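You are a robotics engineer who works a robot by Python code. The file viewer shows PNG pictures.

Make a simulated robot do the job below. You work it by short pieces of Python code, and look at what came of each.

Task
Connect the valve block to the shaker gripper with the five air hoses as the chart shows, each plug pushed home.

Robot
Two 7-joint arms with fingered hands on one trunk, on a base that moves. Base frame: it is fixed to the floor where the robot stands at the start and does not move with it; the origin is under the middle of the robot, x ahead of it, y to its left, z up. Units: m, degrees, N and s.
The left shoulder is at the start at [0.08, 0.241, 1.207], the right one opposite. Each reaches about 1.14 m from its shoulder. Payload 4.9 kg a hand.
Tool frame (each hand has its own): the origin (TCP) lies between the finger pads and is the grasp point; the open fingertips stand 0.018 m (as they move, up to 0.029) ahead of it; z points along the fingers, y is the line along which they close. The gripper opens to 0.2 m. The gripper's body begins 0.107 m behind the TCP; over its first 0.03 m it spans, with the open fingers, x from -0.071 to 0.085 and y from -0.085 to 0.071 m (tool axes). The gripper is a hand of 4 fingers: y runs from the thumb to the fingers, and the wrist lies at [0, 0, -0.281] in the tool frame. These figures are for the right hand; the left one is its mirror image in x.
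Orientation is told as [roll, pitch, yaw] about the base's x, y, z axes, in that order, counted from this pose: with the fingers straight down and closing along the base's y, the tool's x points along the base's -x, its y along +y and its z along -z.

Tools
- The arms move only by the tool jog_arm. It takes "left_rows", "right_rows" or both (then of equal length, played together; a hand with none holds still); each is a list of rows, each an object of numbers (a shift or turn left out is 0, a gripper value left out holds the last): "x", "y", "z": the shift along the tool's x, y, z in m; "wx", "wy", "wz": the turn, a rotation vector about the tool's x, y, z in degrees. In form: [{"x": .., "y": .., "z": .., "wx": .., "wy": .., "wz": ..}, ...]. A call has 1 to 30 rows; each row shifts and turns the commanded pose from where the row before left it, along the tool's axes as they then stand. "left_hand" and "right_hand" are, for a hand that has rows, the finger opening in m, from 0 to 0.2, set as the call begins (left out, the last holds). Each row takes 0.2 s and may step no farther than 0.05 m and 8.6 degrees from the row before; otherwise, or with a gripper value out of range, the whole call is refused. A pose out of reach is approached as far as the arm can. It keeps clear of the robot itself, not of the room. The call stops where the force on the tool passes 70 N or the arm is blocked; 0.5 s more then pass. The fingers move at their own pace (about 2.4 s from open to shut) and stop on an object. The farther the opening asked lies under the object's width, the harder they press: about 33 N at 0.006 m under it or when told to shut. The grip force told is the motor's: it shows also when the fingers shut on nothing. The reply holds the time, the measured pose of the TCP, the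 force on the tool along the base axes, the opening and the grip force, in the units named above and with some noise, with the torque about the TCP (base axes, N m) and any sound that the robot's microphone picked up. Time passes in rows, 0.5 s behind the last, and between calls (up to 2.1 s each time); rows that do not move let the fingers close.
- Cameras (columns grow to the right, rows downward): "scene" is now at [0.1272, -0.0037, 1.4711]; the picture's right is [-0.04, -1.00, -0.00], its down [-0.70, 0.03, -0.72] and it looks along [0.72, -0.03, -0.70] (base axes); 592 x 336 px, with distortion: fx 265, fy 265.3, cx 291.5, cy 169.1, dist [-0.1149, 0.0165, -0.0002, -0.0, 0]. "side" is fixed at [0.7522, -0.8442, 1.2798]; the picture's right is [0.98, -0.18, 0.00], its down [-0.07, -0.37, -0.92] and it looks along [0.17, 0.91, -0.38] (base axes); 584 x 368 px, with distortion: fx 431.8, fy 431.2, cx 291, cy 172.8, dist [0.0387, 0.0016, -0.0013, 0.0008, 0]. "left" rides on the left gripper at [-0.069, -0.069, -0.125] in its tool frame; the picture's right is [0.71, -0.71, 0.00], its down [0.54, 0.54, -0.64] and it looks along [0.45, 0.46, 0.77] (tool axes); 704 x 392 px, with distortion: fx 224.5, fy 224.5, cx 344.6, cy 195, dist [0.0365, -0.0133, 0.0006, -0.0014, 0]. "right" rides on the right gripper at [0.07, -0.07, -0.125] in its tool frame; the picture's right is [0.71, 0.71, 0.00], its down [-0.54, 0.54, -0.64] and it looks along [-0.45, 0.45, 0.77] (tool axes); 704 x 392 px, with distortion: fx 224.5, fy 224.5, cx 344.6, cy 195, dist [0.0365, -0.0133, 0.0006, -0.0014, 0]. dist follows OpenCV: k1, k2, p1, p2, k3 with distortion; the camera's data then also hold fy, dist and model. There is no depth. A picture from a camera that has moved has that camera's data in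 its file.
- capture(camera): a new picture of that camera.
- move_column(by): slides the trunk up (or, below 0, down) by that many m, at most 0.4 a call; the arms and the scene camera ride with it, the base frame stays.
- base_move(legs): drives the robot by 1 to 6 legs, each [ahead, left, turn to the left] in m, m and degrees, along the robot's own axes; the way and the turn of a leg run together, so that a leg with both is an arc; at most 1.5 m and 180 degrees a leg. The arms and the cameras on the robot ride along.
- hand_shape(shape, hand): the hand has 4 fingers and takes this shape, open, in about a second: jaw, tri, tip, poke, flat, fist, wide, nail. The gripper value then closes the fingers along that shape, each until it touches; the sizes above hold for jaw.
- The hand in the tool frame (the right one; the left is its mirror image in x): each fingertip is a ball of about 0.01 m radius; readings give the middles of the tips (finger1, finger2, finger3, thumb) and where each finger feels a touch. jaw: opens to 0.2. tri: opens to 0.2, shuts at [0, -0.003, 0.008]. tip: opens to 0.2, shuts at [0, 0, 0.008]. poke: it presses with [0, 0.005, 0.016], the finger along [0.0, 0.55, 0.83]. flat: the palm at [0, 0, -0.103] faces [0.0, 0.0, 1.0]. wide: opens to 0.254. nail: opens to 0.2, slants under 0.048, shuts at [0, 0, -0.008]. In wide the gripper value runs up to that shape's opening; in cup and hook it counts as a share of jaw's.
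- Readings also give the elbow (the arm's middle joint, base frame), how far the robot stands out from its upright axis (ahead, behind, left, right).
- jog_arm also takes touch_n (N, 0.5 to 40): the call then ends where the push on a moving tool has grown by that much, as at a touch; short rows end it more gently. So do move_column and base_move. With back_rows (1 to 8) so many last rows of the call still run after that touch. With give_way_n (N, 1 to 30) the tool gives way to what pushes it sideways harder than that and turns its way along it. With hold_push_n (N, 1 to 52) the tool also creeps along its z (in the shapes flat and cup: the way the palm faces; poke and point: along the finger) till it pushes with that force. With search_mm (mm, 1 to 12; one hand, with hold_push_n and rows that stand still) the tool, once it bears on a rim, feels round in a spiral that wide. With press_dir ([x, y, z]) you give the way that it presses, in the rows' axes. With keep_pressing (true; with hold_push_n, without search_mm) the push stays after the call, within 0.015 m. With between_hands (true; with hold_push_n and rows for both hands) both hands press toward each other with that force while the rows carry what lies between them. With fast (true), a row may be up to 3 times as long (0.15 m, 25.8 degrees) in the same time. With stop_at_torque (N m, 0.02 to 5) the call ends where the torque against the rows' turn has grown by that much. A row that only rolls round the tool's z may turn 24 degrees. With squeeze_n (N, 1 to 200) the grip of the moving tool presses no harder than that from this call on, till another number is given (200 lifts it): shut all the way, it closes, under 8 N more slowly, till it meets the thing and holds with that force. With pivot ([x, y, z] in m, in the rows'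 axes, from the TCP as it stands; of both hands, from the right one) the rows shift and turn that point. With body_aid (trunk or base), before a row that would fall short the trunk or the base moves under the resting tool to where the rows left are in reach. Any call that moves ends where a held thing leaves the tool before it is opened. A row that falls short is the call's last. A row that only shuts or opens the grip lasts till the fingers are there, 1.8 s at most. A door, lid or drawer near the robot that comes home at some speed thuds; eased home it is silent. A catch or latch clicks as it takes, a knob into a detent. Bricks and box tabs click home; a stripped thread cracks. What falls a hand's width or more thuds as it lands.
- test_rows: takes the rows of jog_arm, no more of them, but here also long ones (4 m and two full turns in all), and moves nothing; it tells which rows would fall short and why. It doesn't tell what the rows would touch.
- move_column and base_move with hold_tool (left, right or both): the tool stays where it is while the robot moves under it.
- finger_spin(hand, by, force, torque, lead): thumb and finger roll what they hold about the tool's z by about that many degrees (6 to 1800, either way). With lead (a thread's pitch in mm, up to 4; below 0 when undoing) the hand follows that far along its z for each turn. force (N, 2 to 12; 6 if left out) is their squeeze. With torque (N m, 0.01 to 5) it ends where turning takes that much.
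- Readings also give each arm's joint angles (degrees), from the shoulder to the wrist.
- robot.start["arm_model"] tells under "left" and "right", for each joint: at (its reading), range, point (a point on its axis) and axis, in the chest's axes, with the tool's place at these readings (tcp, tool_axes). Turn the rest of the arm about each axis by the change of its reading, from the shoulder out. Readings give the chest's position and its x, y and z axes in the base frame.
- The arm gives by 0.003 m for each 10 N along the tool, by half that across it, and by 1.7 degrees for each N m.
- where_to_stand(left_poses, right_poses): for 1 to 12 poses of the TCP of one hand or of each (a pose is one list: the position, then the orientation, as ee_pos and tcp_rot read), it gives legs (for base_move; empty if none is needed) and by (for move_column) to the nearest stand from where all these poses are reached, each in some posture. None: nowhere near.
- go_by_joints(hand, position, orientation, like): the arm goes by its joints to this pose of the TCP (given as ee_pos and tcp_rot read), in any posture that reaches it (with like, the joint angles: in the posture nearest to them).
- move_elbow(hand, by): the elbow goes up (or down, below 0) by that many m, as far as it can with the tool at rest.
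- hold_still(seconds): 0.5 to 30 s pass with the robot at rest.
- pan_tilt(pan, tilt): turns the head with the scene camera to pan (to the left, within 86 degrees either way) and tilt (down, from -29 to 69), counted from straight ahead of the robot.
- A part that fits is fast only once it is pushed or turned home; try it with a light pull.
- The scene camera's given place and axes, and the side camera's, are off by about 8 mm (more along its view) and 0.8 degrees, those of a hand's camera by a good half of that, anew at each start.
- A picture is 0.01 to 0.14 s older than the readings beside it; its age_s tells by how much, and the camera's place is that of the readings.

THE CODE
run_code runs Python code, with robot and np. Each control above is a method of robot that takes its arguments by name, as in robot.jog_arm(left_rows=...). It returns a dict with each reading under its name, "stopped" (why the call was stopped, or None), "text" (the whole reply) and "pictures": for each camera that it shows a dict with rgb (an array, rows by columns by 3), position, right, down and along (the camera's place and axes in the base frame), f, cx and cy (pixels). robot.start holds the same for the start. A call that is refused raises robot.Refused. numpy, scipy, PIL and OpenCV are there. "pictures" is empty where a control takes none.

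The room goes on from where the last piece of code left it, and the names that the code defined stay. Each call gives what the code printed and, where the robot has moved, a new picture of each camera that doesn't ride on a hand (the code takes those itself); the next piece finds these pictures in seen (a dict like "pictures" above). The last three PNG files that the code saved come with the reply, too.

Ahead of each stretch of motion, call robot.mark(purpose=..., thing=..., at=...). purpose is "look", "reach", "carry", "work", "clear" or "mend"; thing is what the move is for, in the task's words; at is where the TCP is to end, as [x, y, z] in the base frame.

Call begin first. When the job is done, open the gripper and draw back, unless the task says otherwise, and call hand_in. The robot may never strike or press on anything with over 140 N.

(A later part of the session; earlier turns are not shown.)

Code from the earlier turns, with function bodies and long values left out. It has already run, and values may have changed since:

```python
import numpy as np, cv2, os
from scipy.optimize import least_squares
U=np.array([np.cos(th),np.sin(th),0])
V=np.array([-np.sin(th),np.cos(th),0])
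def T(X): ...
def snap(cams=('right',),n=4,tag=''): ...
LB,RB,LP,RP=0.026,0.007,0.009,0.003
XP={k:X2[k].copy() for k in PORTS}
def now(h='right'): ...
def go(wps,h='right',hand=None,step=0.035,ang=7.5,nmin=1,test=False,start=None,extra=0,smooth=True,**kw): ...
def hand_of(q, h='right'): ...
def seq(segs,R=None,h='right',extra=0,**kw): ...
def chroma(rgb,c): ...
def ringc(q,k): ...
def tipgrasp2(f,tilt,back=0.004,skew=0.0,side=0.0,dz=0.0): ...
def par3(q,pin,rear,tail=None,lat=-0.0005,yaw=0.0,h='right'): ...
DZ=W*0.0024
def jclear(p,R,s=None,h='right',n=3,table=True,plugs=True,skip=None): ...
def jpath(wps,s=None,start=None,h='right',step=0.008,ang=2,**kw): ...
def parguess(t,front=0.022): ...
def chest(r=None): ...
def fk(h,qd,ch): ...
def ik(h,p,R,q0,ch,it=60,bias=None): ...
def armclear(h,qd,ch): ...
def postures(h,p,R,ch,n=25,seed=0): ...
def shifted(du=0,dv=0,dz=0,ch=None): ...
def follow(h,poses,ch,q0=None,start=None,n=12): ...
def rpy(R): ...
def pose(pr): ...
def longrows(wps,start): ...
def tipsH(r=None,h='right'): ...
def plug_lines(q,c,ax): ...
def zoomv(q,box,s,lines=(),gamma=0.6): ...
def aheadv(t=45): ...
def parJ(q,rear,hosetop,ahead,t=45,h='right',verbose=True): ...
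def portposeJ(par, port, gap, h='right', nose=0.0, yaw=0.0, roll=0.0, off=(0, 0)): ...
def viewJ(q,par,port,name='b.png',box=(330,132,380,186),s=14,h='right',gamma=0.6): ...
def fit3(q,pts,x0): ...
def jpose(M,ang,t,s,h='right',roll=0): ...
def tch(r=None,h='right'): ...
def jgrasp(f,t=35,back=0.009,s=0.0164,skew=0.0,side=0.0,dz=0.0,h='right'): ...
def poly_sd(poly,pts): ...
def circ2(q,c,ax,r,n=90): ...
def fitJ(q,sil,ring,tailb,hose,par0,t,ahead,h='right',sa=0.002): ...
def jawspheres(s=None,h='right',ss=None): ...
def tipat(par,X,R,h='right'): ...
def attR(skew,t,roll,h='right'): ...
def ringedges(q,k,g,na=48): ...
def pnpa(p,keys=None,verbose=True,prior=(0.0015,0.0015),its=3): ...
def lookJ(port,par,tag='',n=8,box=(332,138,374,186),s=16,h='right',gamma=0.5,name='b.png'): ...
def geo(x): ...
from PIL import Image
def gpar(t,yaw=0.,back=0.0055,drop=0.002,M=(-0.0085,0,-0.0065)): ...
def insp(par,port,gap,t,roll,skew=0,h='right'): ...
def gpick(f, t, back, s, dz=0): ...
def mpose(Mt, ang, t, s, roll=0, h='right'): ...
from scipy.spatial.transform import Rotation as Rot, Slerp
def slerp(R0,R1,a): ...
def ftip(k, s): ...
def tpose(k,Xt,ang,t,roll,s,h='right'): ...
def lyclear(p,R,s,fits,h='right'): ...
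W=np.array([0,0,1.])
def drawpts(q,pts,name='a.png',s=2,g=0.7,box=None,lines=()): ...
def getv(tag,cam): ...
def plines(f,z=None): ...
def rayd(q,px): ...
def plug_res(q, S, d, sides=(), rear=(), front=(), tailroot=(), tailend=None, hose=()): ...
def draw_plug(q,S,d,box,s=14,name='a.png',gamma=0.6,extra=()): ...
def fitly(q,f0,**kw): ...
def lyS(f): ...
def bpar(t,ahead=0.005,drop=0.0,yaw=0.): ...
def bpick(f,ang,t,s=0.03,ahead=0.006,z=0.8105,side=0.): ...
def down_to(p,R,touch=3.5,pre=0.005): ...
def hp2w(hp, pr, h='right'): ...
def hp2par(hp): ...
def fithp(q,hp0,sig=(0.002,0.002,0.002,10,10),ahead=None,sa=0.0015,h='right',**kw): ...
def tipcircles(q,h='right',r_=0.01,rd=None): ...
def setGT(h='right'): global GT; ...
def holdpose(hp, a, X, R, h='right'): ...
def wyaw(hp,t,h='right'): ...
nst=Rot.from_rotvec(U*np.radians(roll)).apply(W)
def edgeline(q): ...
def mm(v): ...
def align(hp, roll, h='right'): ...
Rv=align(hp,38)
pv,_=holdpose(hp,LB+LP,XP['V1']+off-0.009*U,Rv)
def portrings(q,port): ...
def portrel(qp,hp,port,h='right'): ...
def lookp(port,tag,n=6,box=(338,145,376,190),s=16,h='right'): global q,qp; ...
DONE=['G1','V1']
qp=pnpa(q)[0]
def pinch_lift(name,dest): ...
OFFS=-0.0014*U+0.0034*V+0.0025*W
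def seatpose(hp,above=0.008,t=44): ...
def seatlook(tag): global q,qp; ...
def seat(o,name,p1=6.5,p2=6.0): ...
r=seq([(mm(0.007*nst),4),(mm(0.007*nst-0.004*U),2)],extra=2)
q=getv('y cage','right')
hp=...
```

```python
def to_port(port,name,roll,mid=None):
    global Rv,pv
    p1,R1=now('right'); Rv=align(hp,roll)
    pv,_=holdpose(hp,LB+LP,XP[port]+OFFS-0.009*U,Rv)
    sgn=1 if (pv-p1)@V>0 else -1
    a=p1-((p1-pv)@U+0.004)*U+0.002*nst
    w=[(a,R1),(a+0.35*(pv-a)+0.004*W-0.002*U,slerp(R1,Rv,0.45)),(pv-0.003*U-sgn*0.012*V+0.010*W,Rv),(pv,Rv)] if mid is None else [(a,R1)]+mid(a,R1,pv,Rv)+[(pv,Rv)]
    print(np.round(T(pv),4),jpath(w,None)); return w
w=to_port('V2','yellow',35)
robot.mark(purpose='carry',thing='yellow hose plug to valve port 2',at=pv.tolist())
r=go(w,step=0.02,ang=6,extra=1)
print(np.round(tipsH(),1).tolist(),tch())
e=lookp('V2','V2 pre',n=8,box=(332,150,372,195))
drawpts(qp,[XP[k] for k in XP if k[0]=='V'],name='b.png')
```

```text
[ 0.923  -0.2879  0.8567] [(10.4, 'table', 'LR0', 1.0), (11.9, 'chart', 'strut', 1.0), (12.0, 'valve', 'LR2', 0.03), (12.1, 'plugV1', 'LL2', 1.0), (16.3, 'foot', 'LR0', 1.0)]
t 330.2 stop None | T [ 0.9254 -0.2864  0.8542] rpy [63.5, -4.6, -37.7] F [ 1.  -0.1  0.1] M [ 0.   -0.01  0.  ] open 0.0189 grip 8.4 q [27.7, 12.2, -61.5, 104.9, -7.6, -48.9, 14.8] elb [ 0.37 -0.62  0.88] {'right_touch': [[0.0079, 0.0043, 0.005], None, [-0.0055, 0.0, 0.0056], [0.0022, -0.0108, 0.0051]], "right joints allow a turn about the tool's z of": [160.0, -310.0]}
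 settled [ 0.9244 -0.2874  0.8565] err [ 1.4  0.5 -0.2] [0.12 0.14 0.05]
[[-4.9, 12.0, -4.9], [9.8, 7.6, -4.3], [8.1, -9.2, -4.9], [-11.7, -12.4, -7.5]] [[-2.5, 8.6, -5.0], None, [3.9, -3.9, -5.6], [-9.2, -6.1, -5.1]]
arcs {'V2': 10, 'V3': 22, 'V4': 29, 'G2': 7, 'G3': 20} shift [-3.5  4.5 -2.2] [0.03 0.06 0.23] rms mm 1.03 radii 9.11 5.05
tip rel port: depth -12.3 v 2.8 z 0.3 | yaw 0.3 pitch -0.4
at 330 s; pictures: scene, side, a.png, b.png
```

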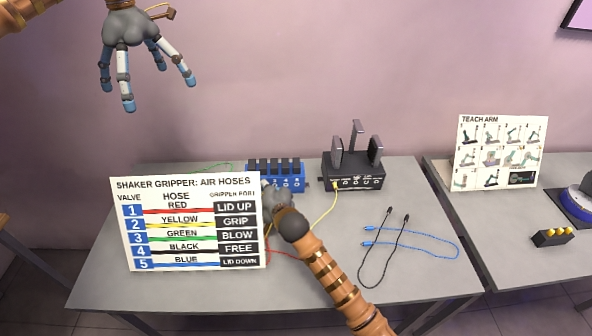

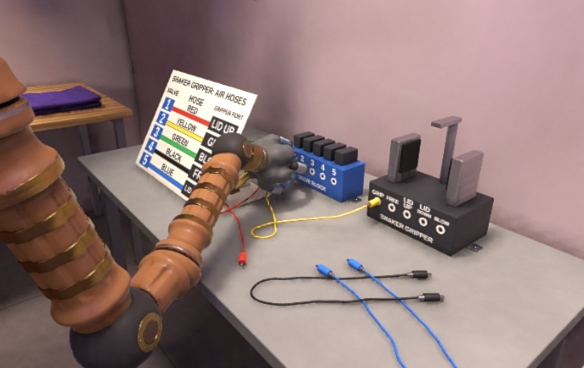

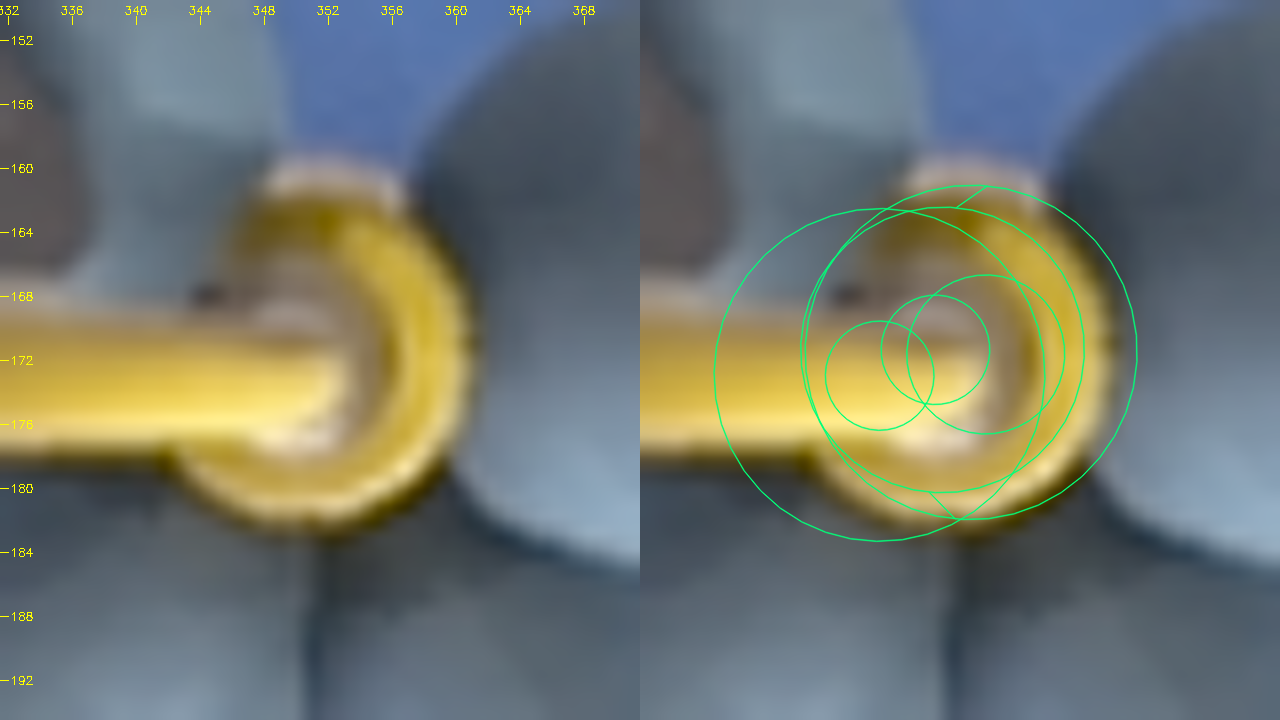

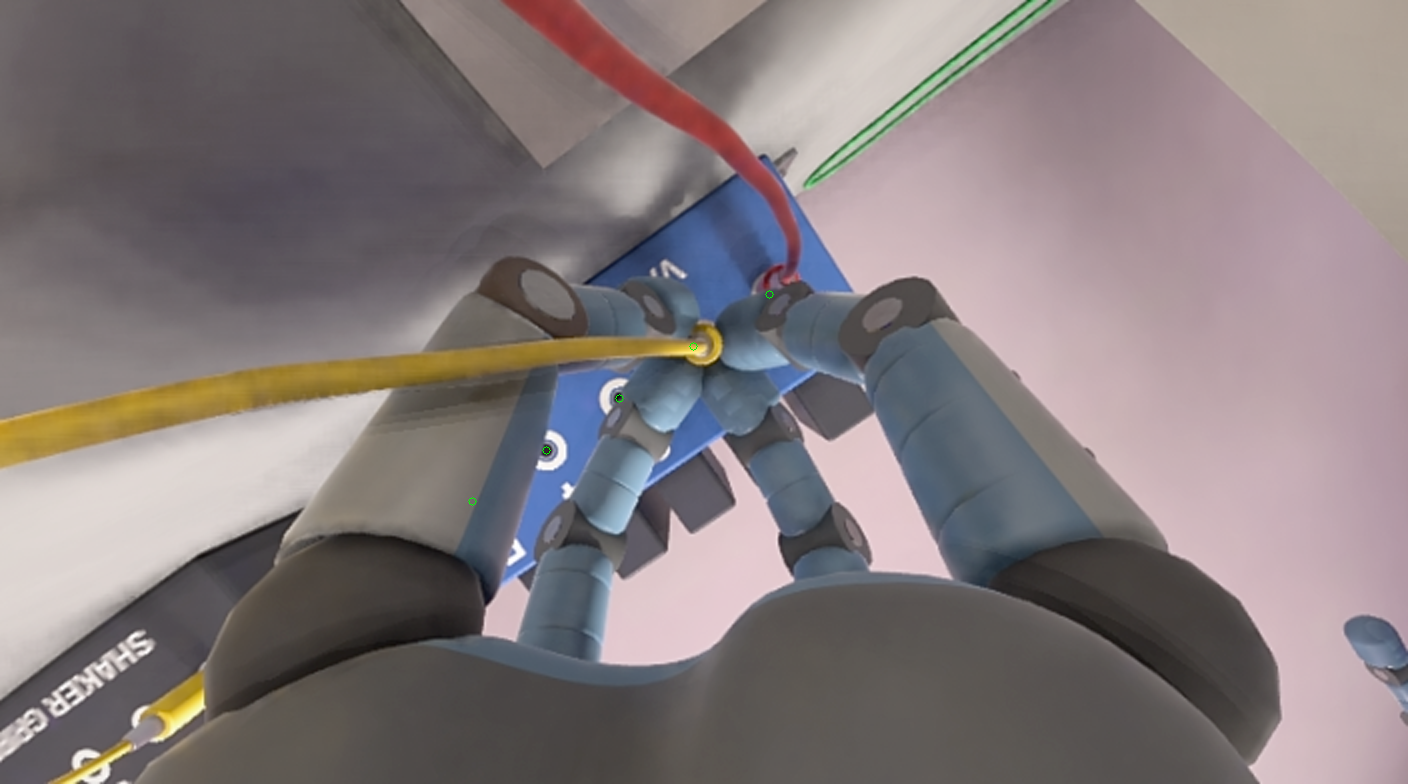

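```python
qp=pnpa(q,keys=['V3','V4'])[0]
Image.fromarray(np.array(zoomv(q,(336,154,366,186),28,gamma=0.6))).save('b.png')
setGT()
hp=fithp(q,hp,sig=(0.003,0.003,0.003,12,6),ahead=0.007,rear=[(343,178.7),(347,181.6),(351.5,182.3),(356,181),(359.7,177),(361,171.5),(359.3,166),(356,162.8),(351,161.6),(347.5,162.3)],tailroot=[(350.5,165),(355,166.7),(357.2,171.5),(355.5,176.3),(351,178.7)],tailend=(349.8,173.2),front=[(349,160.2),(352.5,159.4),(356,160.5)])
e=portrel(qp,hp,'V2')
draw_plug(qp,*hp2w(hp,hand_of(qp,'right')),(332,150,372,195),s=16,extra=portrings(qp,'V2'))
```

```text
arcs {'V3': 20, 'V4': 29} shift [-0.8  3.9 -2.4] [ 0.01  0.01 -0.01] rms mm 0.32 radii 9.12 5.04
hp [-11.   -1.1   1.5   9.  -61.9] sd [0.6 0.1 1.  1.9 0.5] | pinch ahead of shoulder 8.1, axis below tip line -1.2 | world yaw 7.7 pitch -1.7 rms 0.31
tip rel port: depth -11.3 v 5.5 z -1.4 | yaw 7.9 pitch -1.9
at 330 s; pictures: b.png, a.png
```

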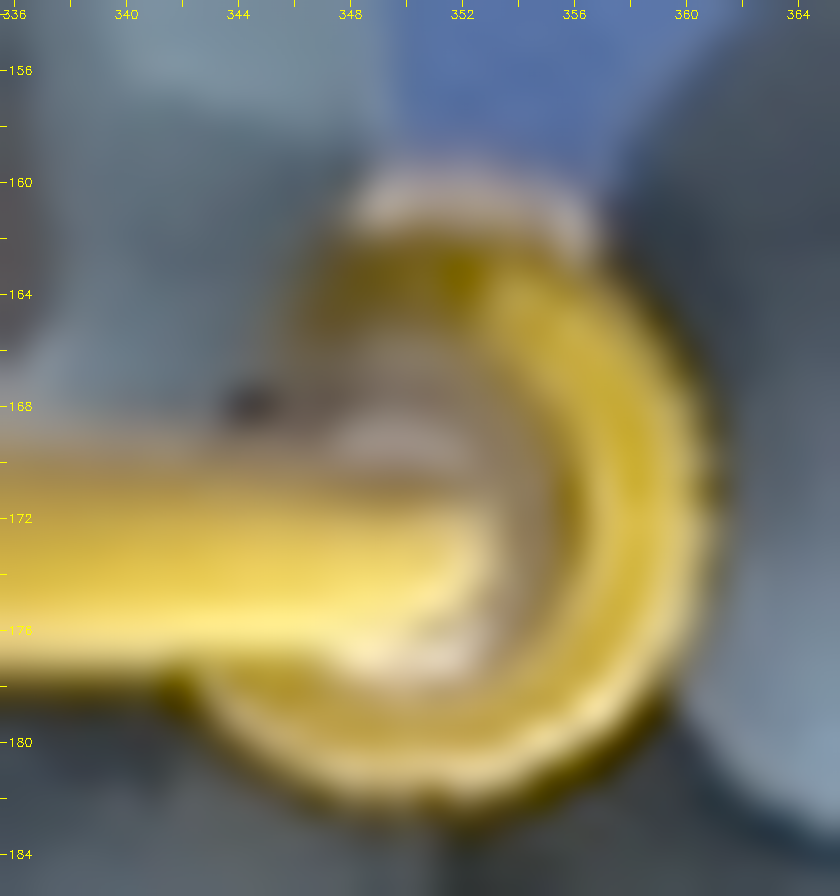

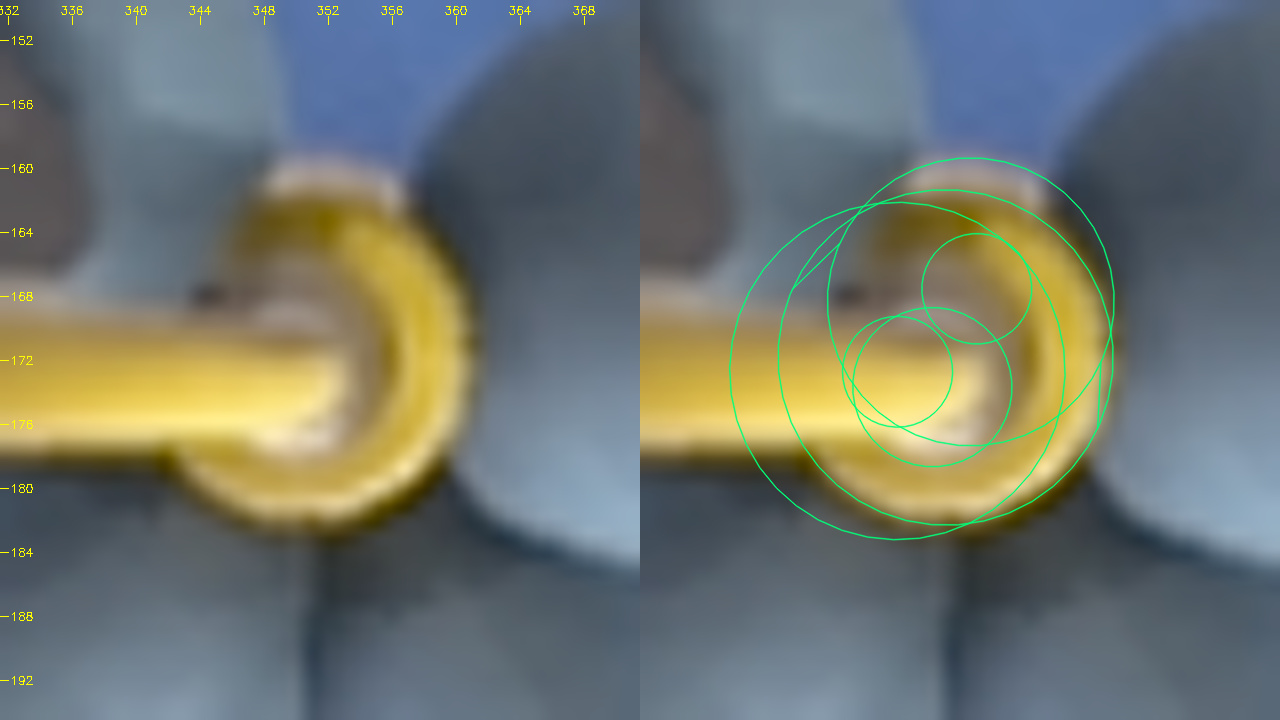

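```python
robot.mark(purpose='work',thing='yellow hose plug into valve port 2',at=(now('right')[0]-e+0.009*U).tolist())
r=seq([(mm(-e-0.003*U),3)],extra=1)
print(np.round(tipsH(),1).tolist(),tch())
def lookp(port,tag,n=6,box=(338,145,376,190),s=16,h='right',keys=None):
    global q,qp
    snap([h],n,tag); q=getv(tag,h)
    qp=pnpa(q,keys=keys or [k for k in XP if k!=port and k not in DONE and k[0]==port[0]])[0]; e=portrel(qp,hp,port,h)
    draw_plug(qp,*hp2w(hp,hand_of(qp,h),h),box,s=s,extra=portrings(qp,port)); return e
e=lookp('V2','V2 3mm',box=(332,150,372,195))
```

```text
t 331.2 T [ 0.933  -0.2918  0.8569] [63.6, -4.5, -37.6] F [ 0.7 -0.5 -0.4] M [-0.01  0.02  0.02] open 0.0187 grip 8.0 stop None heard None
   touch [[6.5, 3.6, 4.8], None, [-5.2, -0.2, 5.7], [0.7, -10.9, 5.1]] tips [[12.0, 5.0, 4.9], [-1.5, 12.3, 4.3], [-12.3, -0.9, 4.7], [-0.5, -17.1, 7.5]]
[[-4.9, 12.0, -4.9], [9.8, 7.6, -4.3], [8.1, -9.3, -4.7], [-11.7, -12.4, -7.5]] [[-2.1, 7.1, -4.8], None, [3.5, -3.8, -5.7], [-8.2, -7.2, -5.1]]
arcs {'V3': 16, 'V4': 32} shift [-1.1  4.6 -1.8] [0.01 0.01 0.  ] rms mm 0.42 radii 9.11 5.03
tip rel port: depth -5.0 v 0.5 z -0.6 | yaw 7.9 pitch -1.9
at 331 s; pictures: scene, side, a.png
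```

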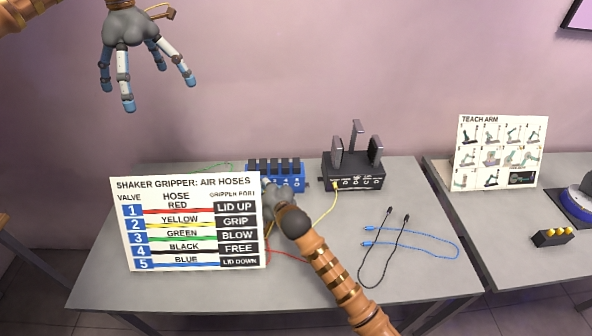

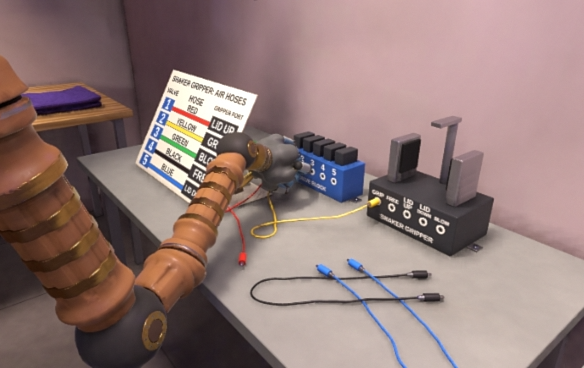

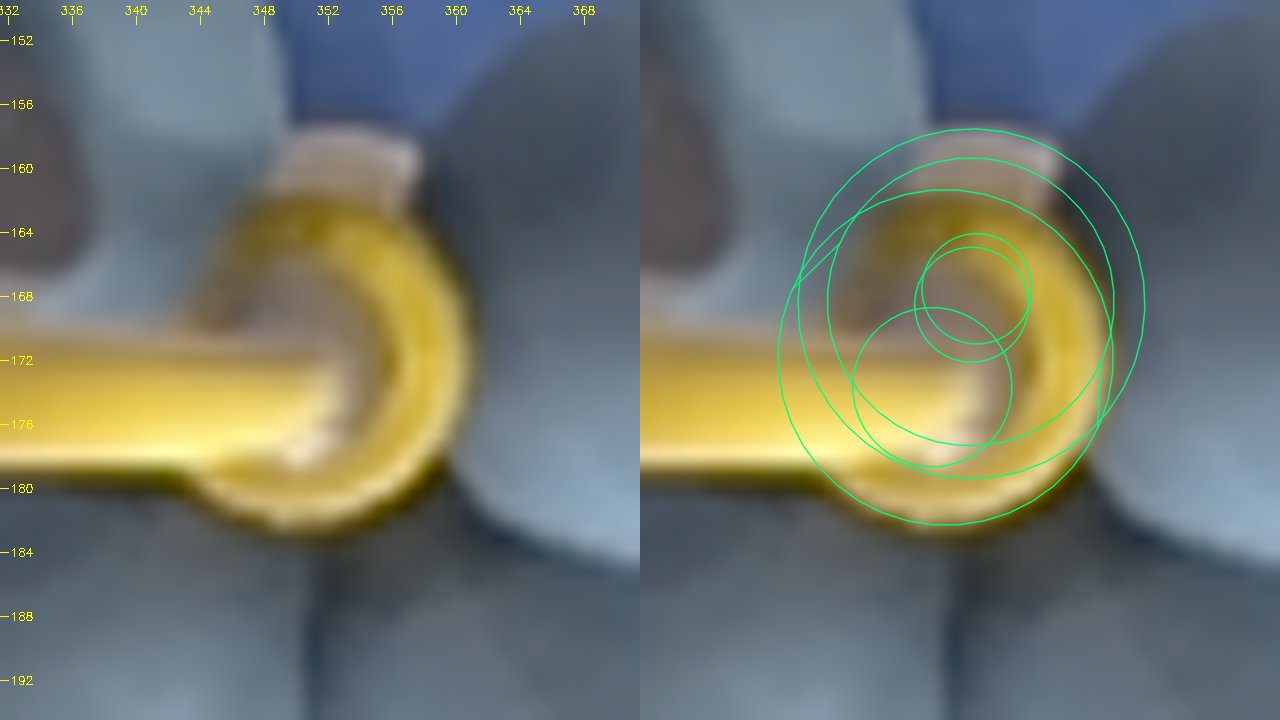

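```python
hp=fithp(q,hp,sig=(0.003,0.003,0.003,8,4),ahead=0.008,rear=[(343.5,179.3),(347,181.9),(351.5,182.5),(356,181),(359.7,177),(361,171.7),(359.3,166.2),(356,163),(351,161.9),(347.5,162.6)],tailroot=[(350.5,165.4),(355,167),(357,171.8),(355.3,176.6),(351,179)],tailend=(349.5,174.2))
e=portrel(qp,hp,'V2'); n1=Rot.from_rotvec(U*np.radians(35)).apply(W)
lt=e-(e@U)*U
r=seq([(mm(-lt+0.0004*n1+0.002*U),1),((8,0,0),7)],touch_n=3.0)
print(np.round(tipsH(),1).tolist(),tch())
e=lookp('V2','V2 touch',box=(332,150,372,195))
```

```text
hp [-10.9  -1.2   1.8  10.4 -62.1] sd [0.7 0.1 1.  3.  1.3] | pinch ahead of shoulder 8.4, axis below tip line -1.4 | world yaw 8.3 pitch -1.5 rms 0.32
tip rel port: depth -5.3 v 0.7 z -0.4 | yaw 8.6 pitch -1.8
t 332.8 T [ 0.9369 -0.2936  0.8589] [63.5, -4.5, -37.7] F [ 0.2 -1.1  0.3] M [0.04 0.   0.04] open 0.0191 grip 11.9 stop stopped in row 5 (right hand): the force on the tool changed by as much as was asked; the commanded pose now lies on the row's line, as far along as the tool got heard None
   touch [[7.0, 3.8, 5.8], None, [-5.7, 1.6, 5.8], [0.1, -11.2, 4.8]] tips [[13.5, 6.2, 4.8], [-1.7, 11.7, 4.2], [-10.6, -0.1, 4.2], [-0.4, -15.9, 7.6]]
[[-5.2, 13.9, -4.8], [9.5, 7.1, -4.2], [7.4, -7.6, -4.2], [-11.0, -11.5, -7.6]] [[-2.3, 7.6, -5.8], None, [5.2, -2.9, -5.8], [-8.0, -7.8, -4.8]]
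arcs {'V3': 10, 'V4': 26} shift [-1.1  2.4 -2.9] [ 0.01 -0.   -0.01] rms mm 0.28 radii 9.17 5.06
tip rel port: depth 0.2 v -0.8 z 2.0 | yaw 8.6 pitch -1.8
at 333 s; pictures: scene, side, a.png
```

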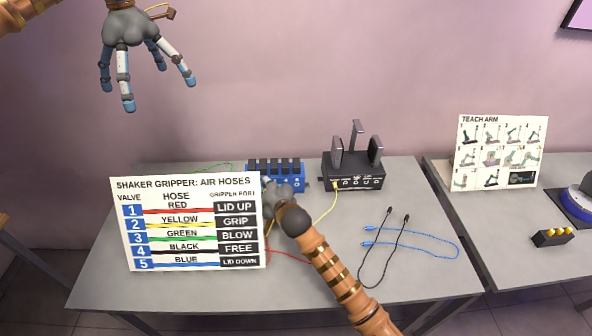

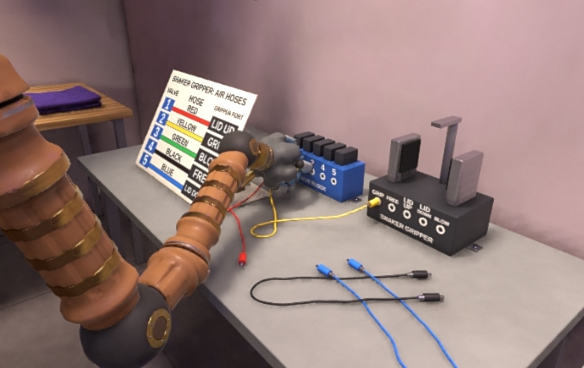

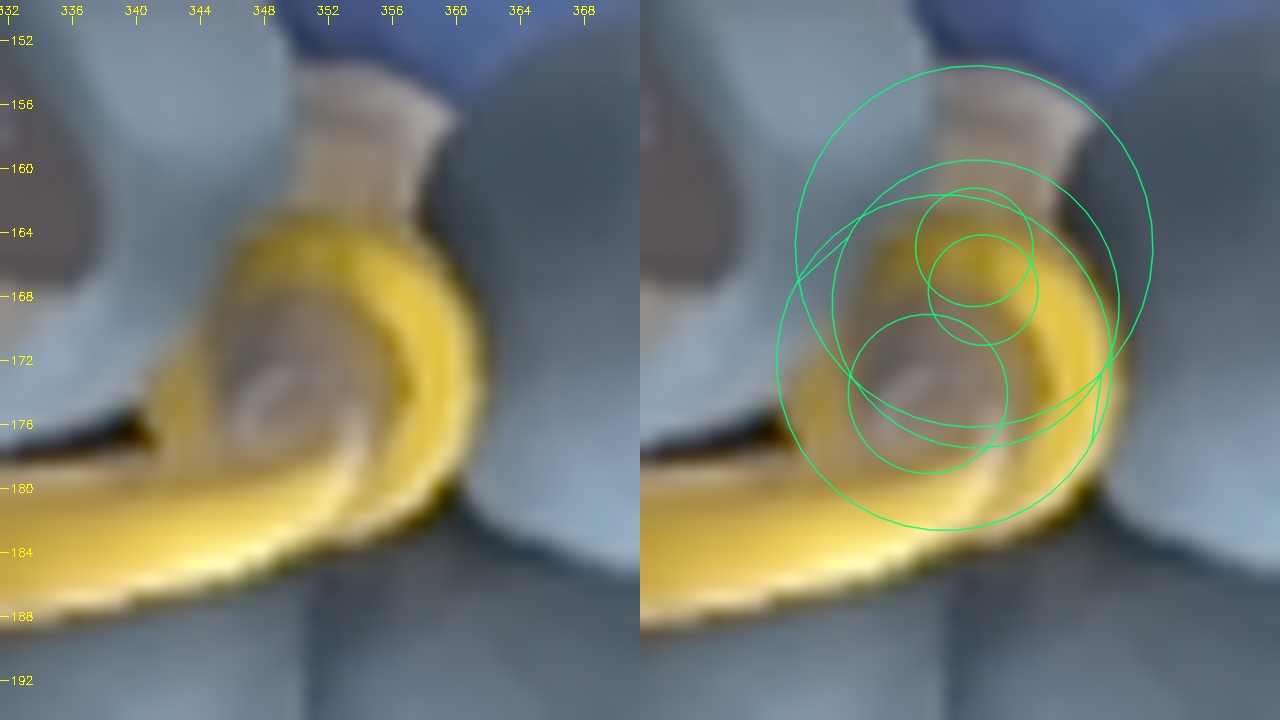

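```python
snap(['right'],10,'V2 touch b'); q=getv('V2 touch b','right'); qp=pnpa(q,keys=['V3','V4'])[0]
Image.fromarray(np.array(zoomv(q,(336,150,368,188),25,gamma=0.7))).save('b.png')
snap(['side'],8,'V2 touch b'); qs=getv('V2 touch b','side')
Image.fromarray(np.array(zoomv(qs,(275,145,325,195),16))).save('c.png')
```

```text
arcs {'V3': 10, 'V4': 26} shift [-1.1  2.4 -2.9] [ 0.01 -0.   -0.01] rms mm 0.28 radii 9.17 5.06
at 333 s; pictures: b.png, c.png
```

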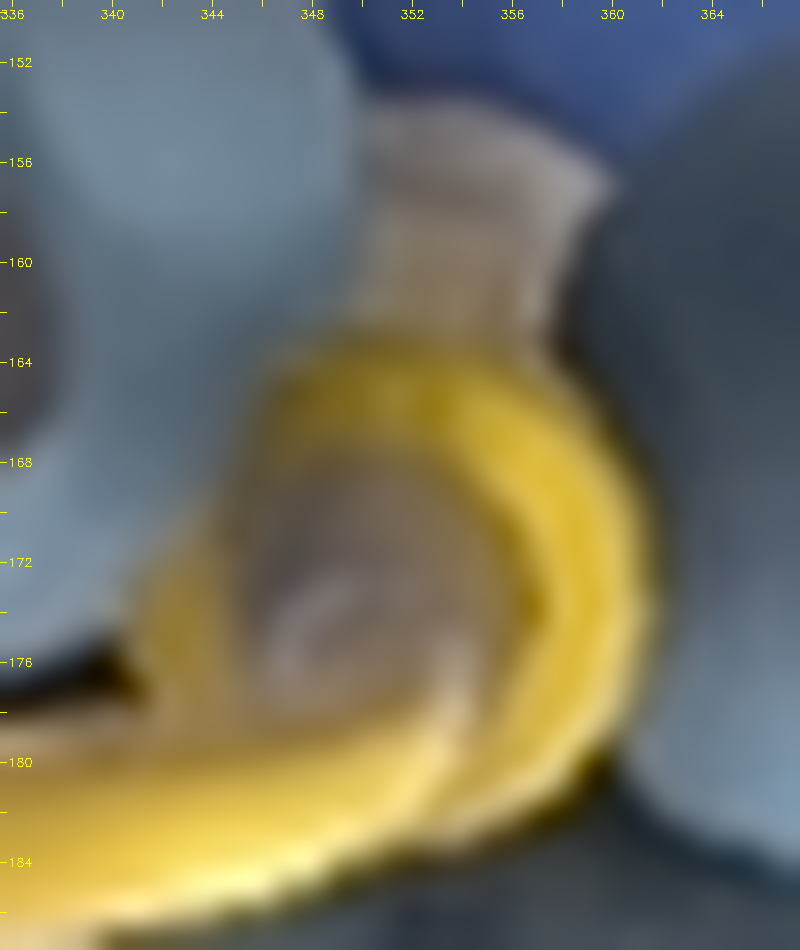

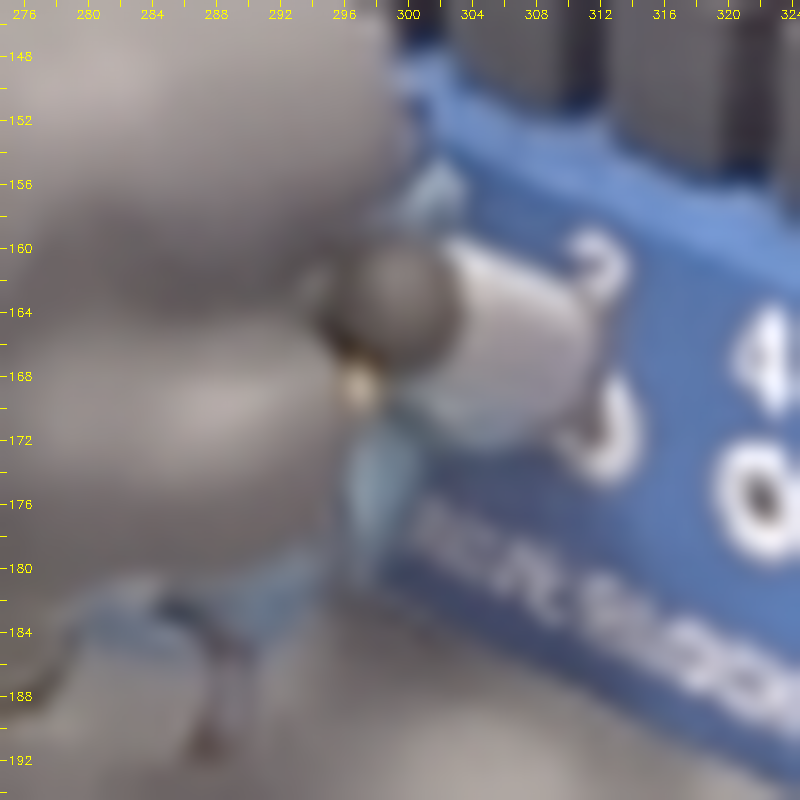

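```python
hp=fithp(q,hp,sig=(0.003,0.003,0.003,10,8),ahead=0.008,rear=[(340.5,174.5),(354,183.3),(358.5,180.5),(361.3,174),(360.3,168),(357,164.3),(351,162.8),(347.5,163.6)],tailroot=[(351,167),(355,169),(357.3,174),(344.7,173)],front=[(350.3,156.8),(353.5,157),(357,158.5)],tailend=(350.4,177))
e=portrel(qp,hp,'V2'); S,d=hp2w(hp,hand_of(qp,'right'))
sw=0.029*(d-(d@U)*U)+(-(e-(e@U)*U)); print(mm(sw))
p1,R1=now('right'); print(jclear(p1+sw+0.004*U,R1,None,n=4),jclear(p1+sw+0.010*U,R1,None,n=2))
r=seq([(mm(0.003*U+0.1*sw),3),(mm(0.003*U+0.9*sw),6)],extra=2,squeeze_n=13)
print(np.round(tipsH(),1).tolist(),tch())
e=lookp('V2','V2 swung',box=(332,150,372,195),keys=['V3','V4'])
```

```text
hp [-10.5  -0.9   2.6   9.1 -69. ] sd [0.7 0.1 1.  2.5 0.5] | pinch ahead of shoulder 9.1, axis below tip line -0.9 | world yaw 11.1 pitch -7.9 rms 0.52
tip rel port: depth -0.8 v 0.6 z -1.1 | yaw 11.3 pitch -8.3
(np.float64(2.409946419124737e-16), np.float64(5.012500373150857), np.float64(-3.079935920261746))
[(2.9, 'valve', 'UL2'), (6.9, 'plugV1', 'LL2'), (11.0, 'table', 'LR0'), (18.1, 'chart', 'wrist')] [(-3.1, 'valve', 'UL2'), (5.5, 'plugV1', 'LL2')]
t 335.2 T [ 0.9411 -0.29    0.8557] [63.7, -4.6, -37.7] F [-8.8 -5.1  3. ] M [-0.   -0.07 -0.07] open 0.0198 grip 12.6 stop None heard None
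   touch [[7.1, 3.7, 3.6], None, [-5.7, 0.2, 5.5], [1.2, -11.0, 4.9]] tips [[13.5, 5.2, 3.5], [-2.4, 11.3, 2.8], [-10.2, -1.0, 3.1], [-0.4, -15.9, 7.6]]
[[-5.9, 13.2, -3.5], [9.7, 6.3, -2.8], [6.5, -7.9, -3.1], [-11.0, -11.5, -7.6]] [[-2.4, 7.6, -3.6], None, [4.2, -3.9, -5.5], [-8.6, -6.9, -4.9]]
arcs {'V3': 16, 'V4': 23} shift [-0.3  4.1 -2.2] [0.01 0.01 0.01] rms mm 0.07 radii 9.20 5.04
tip rel port: depth 2.1 v 4.0 z -3.1 | yaw 11.1 pitch -8.2
at 335 s; pictures: scene, side, a.png
```

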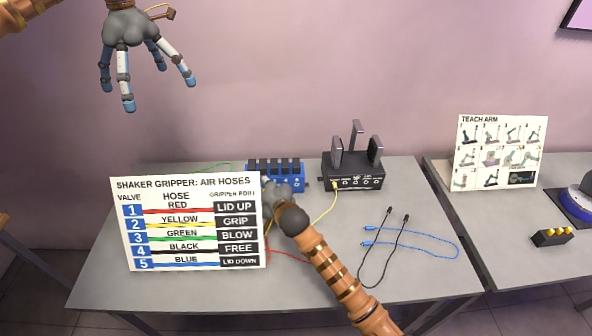

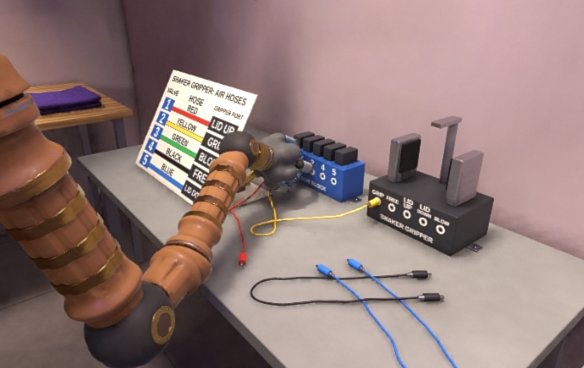

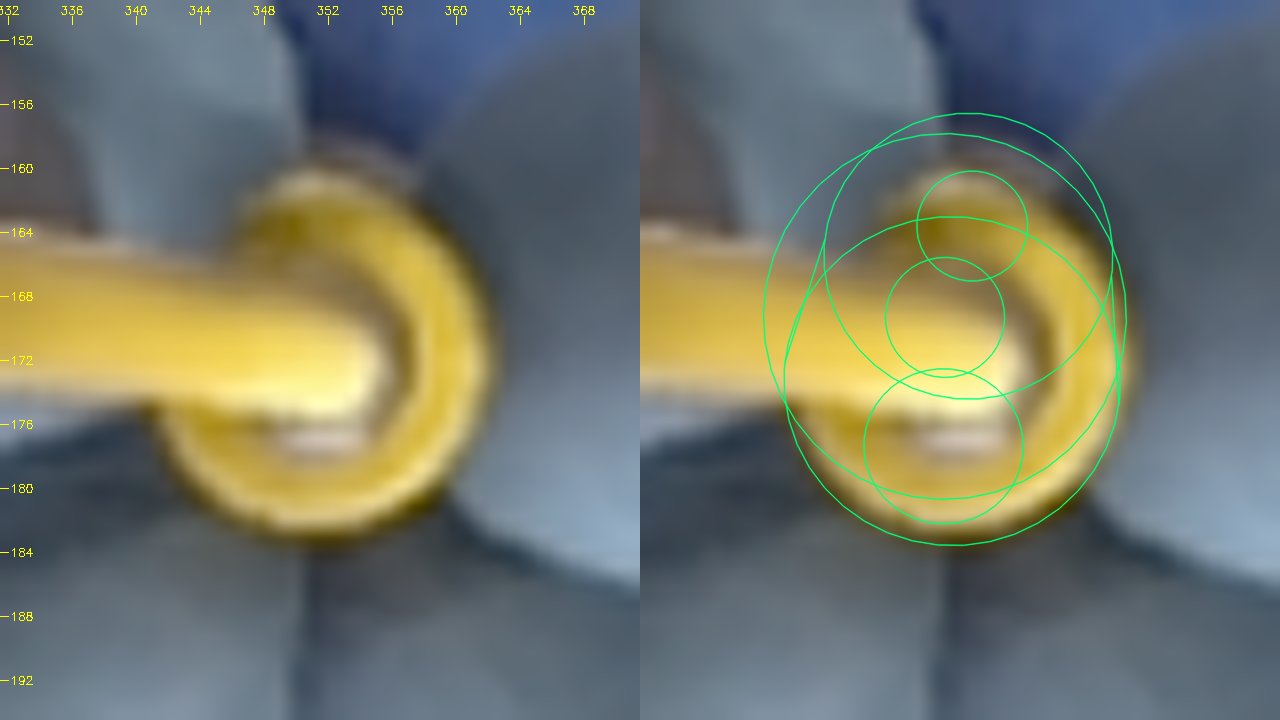

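```python
from scipy.ndimage import map_coordinates
def rimfit(q,c0,angs,r0=10.5,chan='y'):
    a=np.asarray(q['rgb'],float); sc={'y':(a[...,0]+a[...,1])/2-a[...,2],'r':a[...,0]-(a[...,1]+a[...,2])/2,'l':a.mean(2),'b':a[...,2]-a[...,0],'g':a[...,1]-(a[...,0]+a[...,2])/2}[chan]
    P=[]
    for t in np.radians(angs):
        rr=np.arange(r0-2,r0+2.5,0.05); v=map_coordinates(sc,[c0[1]+rr*np.sin(t),c0[0]+rr*np.cos(t)],order=3); g=np.gradient(v); i=np.argmin(g); P.append([c0[0]+rr[i]*np.cos(t),c0[1]+rr[i]*np.sin(t)])
    P=np.array(P); o=least_squares(lambda x:np.hypot(P[:,0]-x[0],P[:,1]-x[1])-x[2],[*c0,r0],loss='soft_l1',f_scale=0.2); return np.round(o.x,2),round(float(np.std(o.fun)),2)
for tag,c0 in [('y cage',(352.2,171.3)),('V2 pre',(350.6,171.8)),('V2 3mm',(350.5,172.1)),('V2 swung',(351.3,171.5))]:
    qq=getv(tag,'right'); print(tag,rimfit(qq,c0,np.arange(-50,135,5),chan='l'),rimfit(qq,c0,np.arange(-50,135,5),chan='y'))
Image.fromarray(np.array(zoomv(q,(336,152,368,188),25,gamma=0.7))).save('b.png')
```

```text
y cage (array([352.05, 171.83,   9.89]), 0.24) (array([352.19, 171.78,   9.91]), 0.48)
V2 pre (array([350.38, 171.62,  10.26]), 0.11) (array([350.53, 171.99,  10.06]), 0.12)
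V2 3mm (array([350.17, 171.65,  10.36]), 0.12) (array([350.3 , 172.01,  10.17]), 0.13)
V2 swung (array([351.09, 171.94,  10.48]), 0.08) (array([351.15, 172.05,  10.38]), 0.06)
at 335 s; pictures: b.png
```

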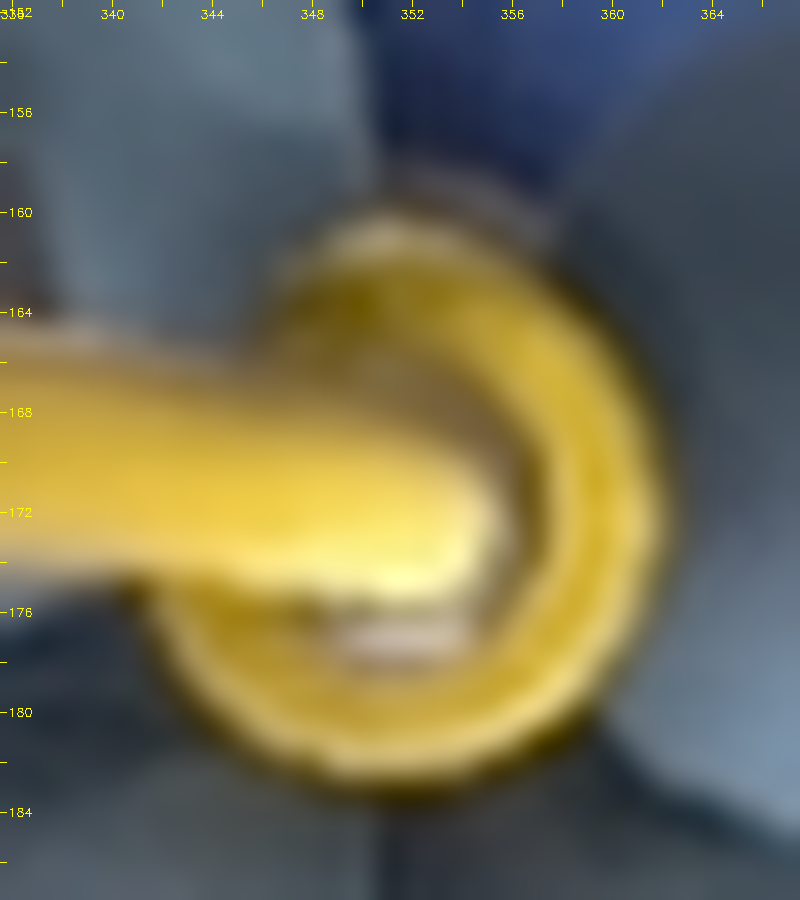

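```python
r=seq([((5,0,0),5)],extra=2,squeeze_n=24)
print(np.round(tipsH(),1).tolist(),tch())
e=lookp('V2','V2 push5',box=(332,150,372,195),keys=['V3','V4'])
print(rimfit(q,(351.3,171.5),np.arange(-50,135,5),chan='l'),rimfit(q,(351.3,171.5),np.arange(-50,135,5),chan='y'))
```

```text
t 336.7 T [ 0.9435 -0.2905  0.8581] [63.8, -4.6, -37.7] F [-16.1  -7.    6.6] M [-0.02 -0.07 -0.1 ] open 0.021 grip 23.5 stop None heard None
   touch [[7.1, 3.5, 2.6], [0.6, 5.6, 7.6], [-4.9, -1.6, 9.1], [1.7, -11.1, 4.3]] tips [[12.2, 6.1, 3.7], [-1.9, 10.3, 2.0], [-11.2, -1.7, 1.4], [0.3, -15.8, 6.0]]
[[-4.3, 12.9, -3.7], [8.6, 5.9, -2.0], [6.7, -9.1, -1.4], [-11.4, -11.0, -6.0]] [[-2.5, 7.5, -2.6], [3.5, 4.4, -7.6], [2.3, -4.6, -9.1], [-9.1, -6.6, -4.3]]
arcs {'V3': 14, 'V4': 20} shift [-1.5  4.5 -1.9] [0.01 0.01 0.01] rms mm 0.12 radii 9.18 5.08
tip rel port: depth 4.9 v 3.4 z -1.6 | yaw 11.1 pitch -8.2
(array([352.16, 172.19,  10.63]), 0.31) (array([352.35, 172.35,  10.44]), 0.29)
at 337 s; pictures: scene, side, a.png
```

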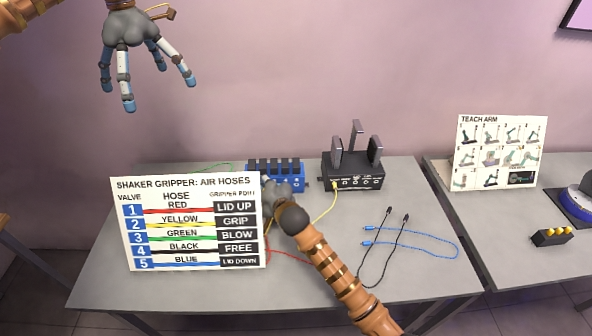

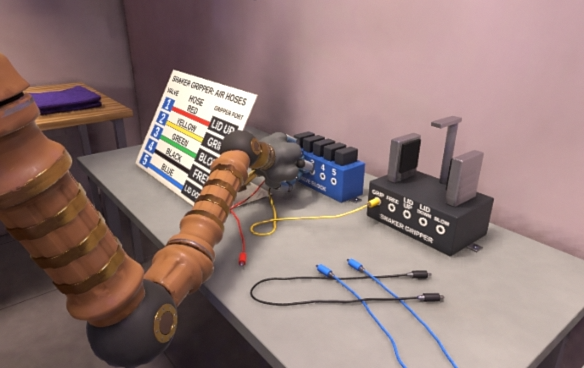

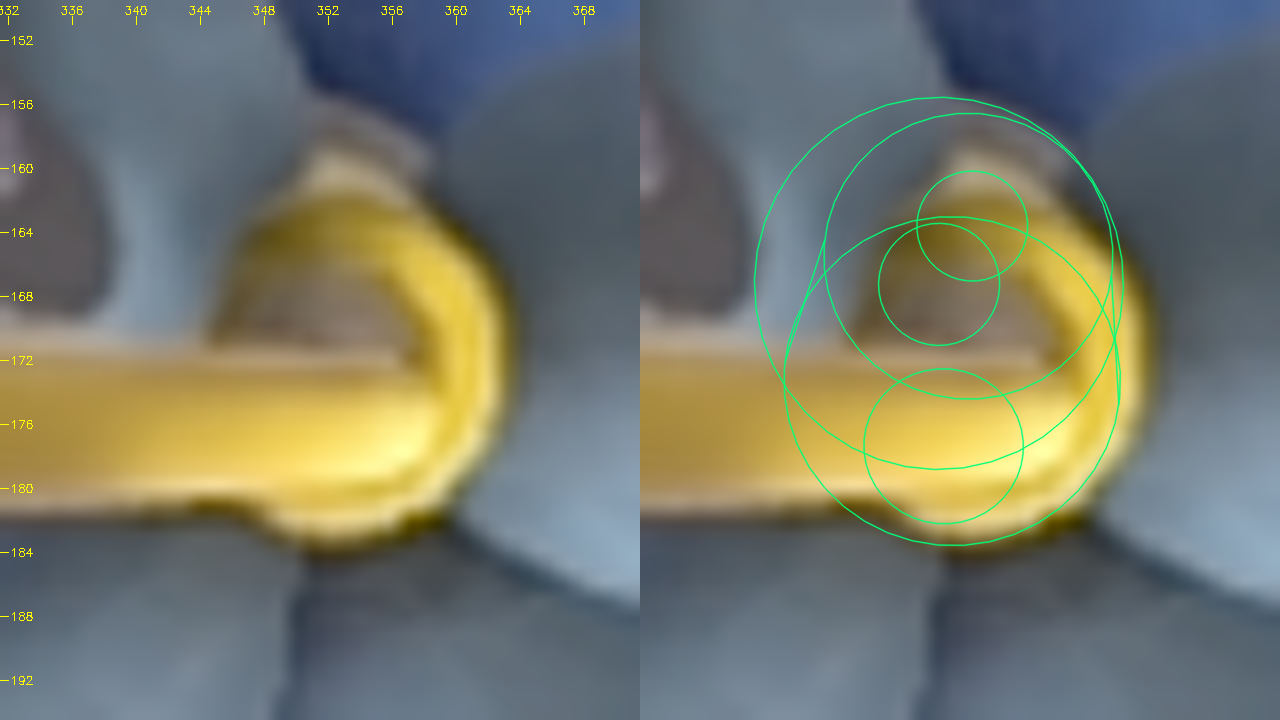

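```python
r=seq([(mm(-0.0028*n1+0.0008*np.cross(n1,U)*-1+0.001*U),3),((2.5,0,0),3)],extra=2,squeeze_n=14)
print(np.round(tipsH(),1).tolist(),tch())
e=lookp('V2','V2 push9',box=(332,150,372,195),keys=['V3','V4'])
print(rimfit(q,(351.3,171.5),np.arange(-50,135,5),chan='l'),rimfit(q,(351.3,171.5),np.arange(-50,135,5),chan='y'))
qq=getv('V2 touch b','right'); print(rimfit(qq,(351,173.2),np.arange(-60,80,5),chan='l'),rimfit(qq,(351,173.2),np.arange(-100,80,5),chan='y'))
```

```text
t 338.4 T [ 0.9448 -0.2897  0.8573] [64.3, -4.7, -38.0] F [-16.1  -8.2  10.1] M [ 0.04 -0.22 -0.13] open 0.0205 grip 14.0 stop None heard snap
   touch [[6.1, 1.6, 4.4], [-3.2, 8.6, 9.4], [-5.8, -2.1, 9.1], [2.3, -12.7, 6.2]] tips [[13.3, 5.9, 3.8], [-1.9, 8.7, 1.7], [-9.9, -3.3, 2.9], [-0.1, -17.0, 5.3]]
[[-5.2, 13.6, -3.8], [7.5, 4.8, -1.7], [4.7, -9.3, -2.9], [-12.0, -12.1, -5.3]] [[-3.2, 5.4, -4.4], [8.3, 3.8, -9.4], [2.6, -5.6, -9.1], [-10.6, -7.4, -6.2]]
arcs {'V3': 15, 'V4': 19} shift [-0.9  5.  -2.1] [0.01 0.01 0.01] rms mm 0.09 radii 9.19 5.07
tip rel port: depth 7.3 v 4.2 z -2.0 | yaw 11.0 pitch -7.6
(array([351.87, 170.31,  10.48]), 0.1) (array([351.8 , 170.35,  10.52]), 0.07)
(array([350.17, 172.89,  10.98]), 0.36) (array([351.25, 173.42,   9.95]), 0.17)
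at 338 s; pictures: scene, side, a.png
```

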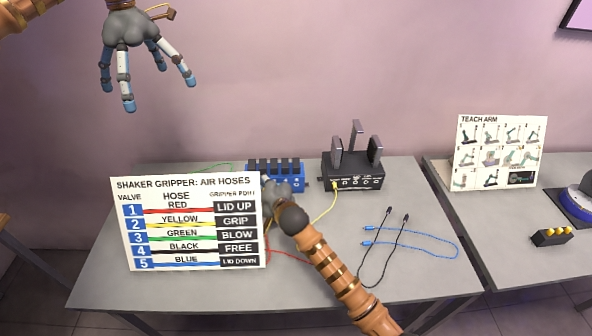

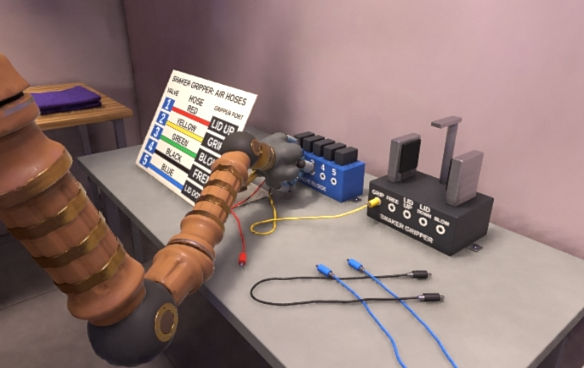

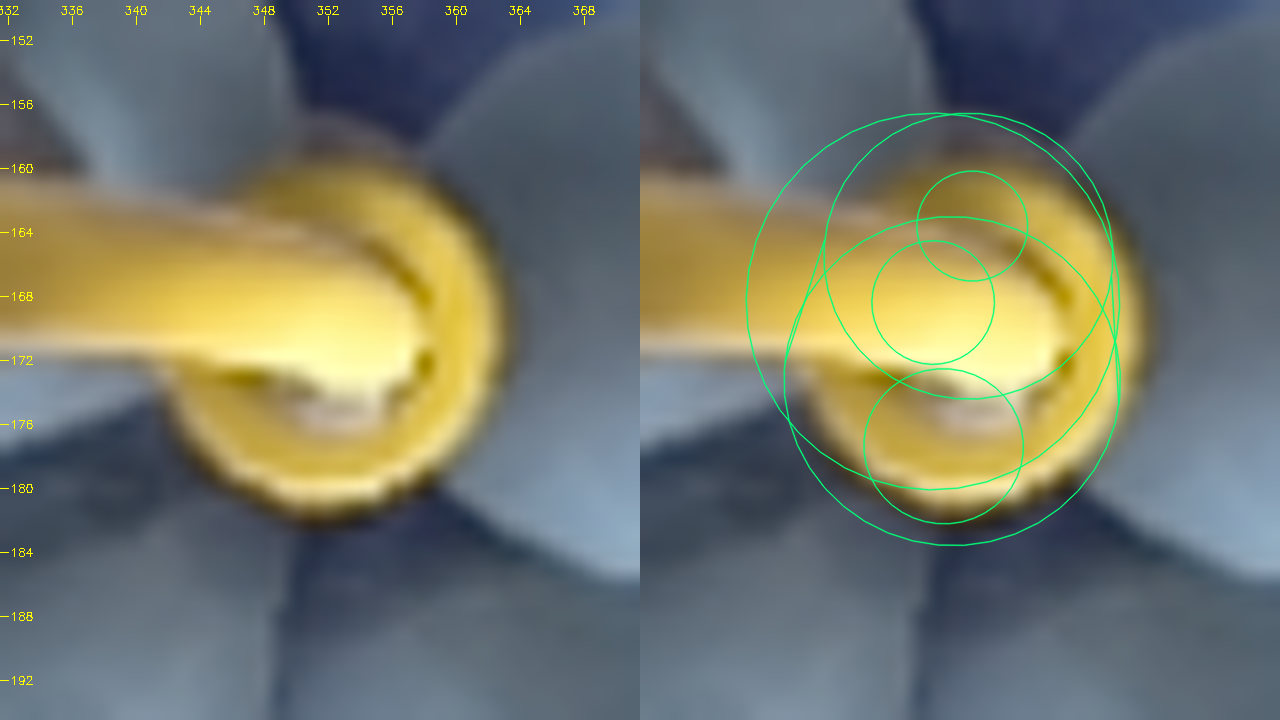

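```python
pa=now('right')[0]
r=seq([(mm(-0.005*U+0.004*n1),3),((-4.5,0,0),4)],extra=2)
print('moved',np.round(mm(now('right')[0]-pa),1))
snap(['right','scene','side'],3,'V2 done'); q=getv('V2 done','right'); drawpts(q,[])
```

```text
t 340.4 T [ 0.9455 -0.29    0.8567] [64.1, -4.7, -37.8] F [4.1 0.5 3.5] M [ 0.03 -0.12 -0.03] open 0.0203 grip 14.3 stop None heard None
   touch [[8.6, 3.1, 4.1], [1.6, 6.8, 8.0], [-3.7, -2.1, 5.6], [1.3, -11.0, 5.4]] tips [[13.3, 5.9, 3.8], [-2.2, 10.8, 3.0], [-9.5, -1.6, 2.6], [0.1, -16.3, 5.5]]
moved [-0.1  0.7 -0.6]
at 340 s; pictures: scene, side, a.png
```

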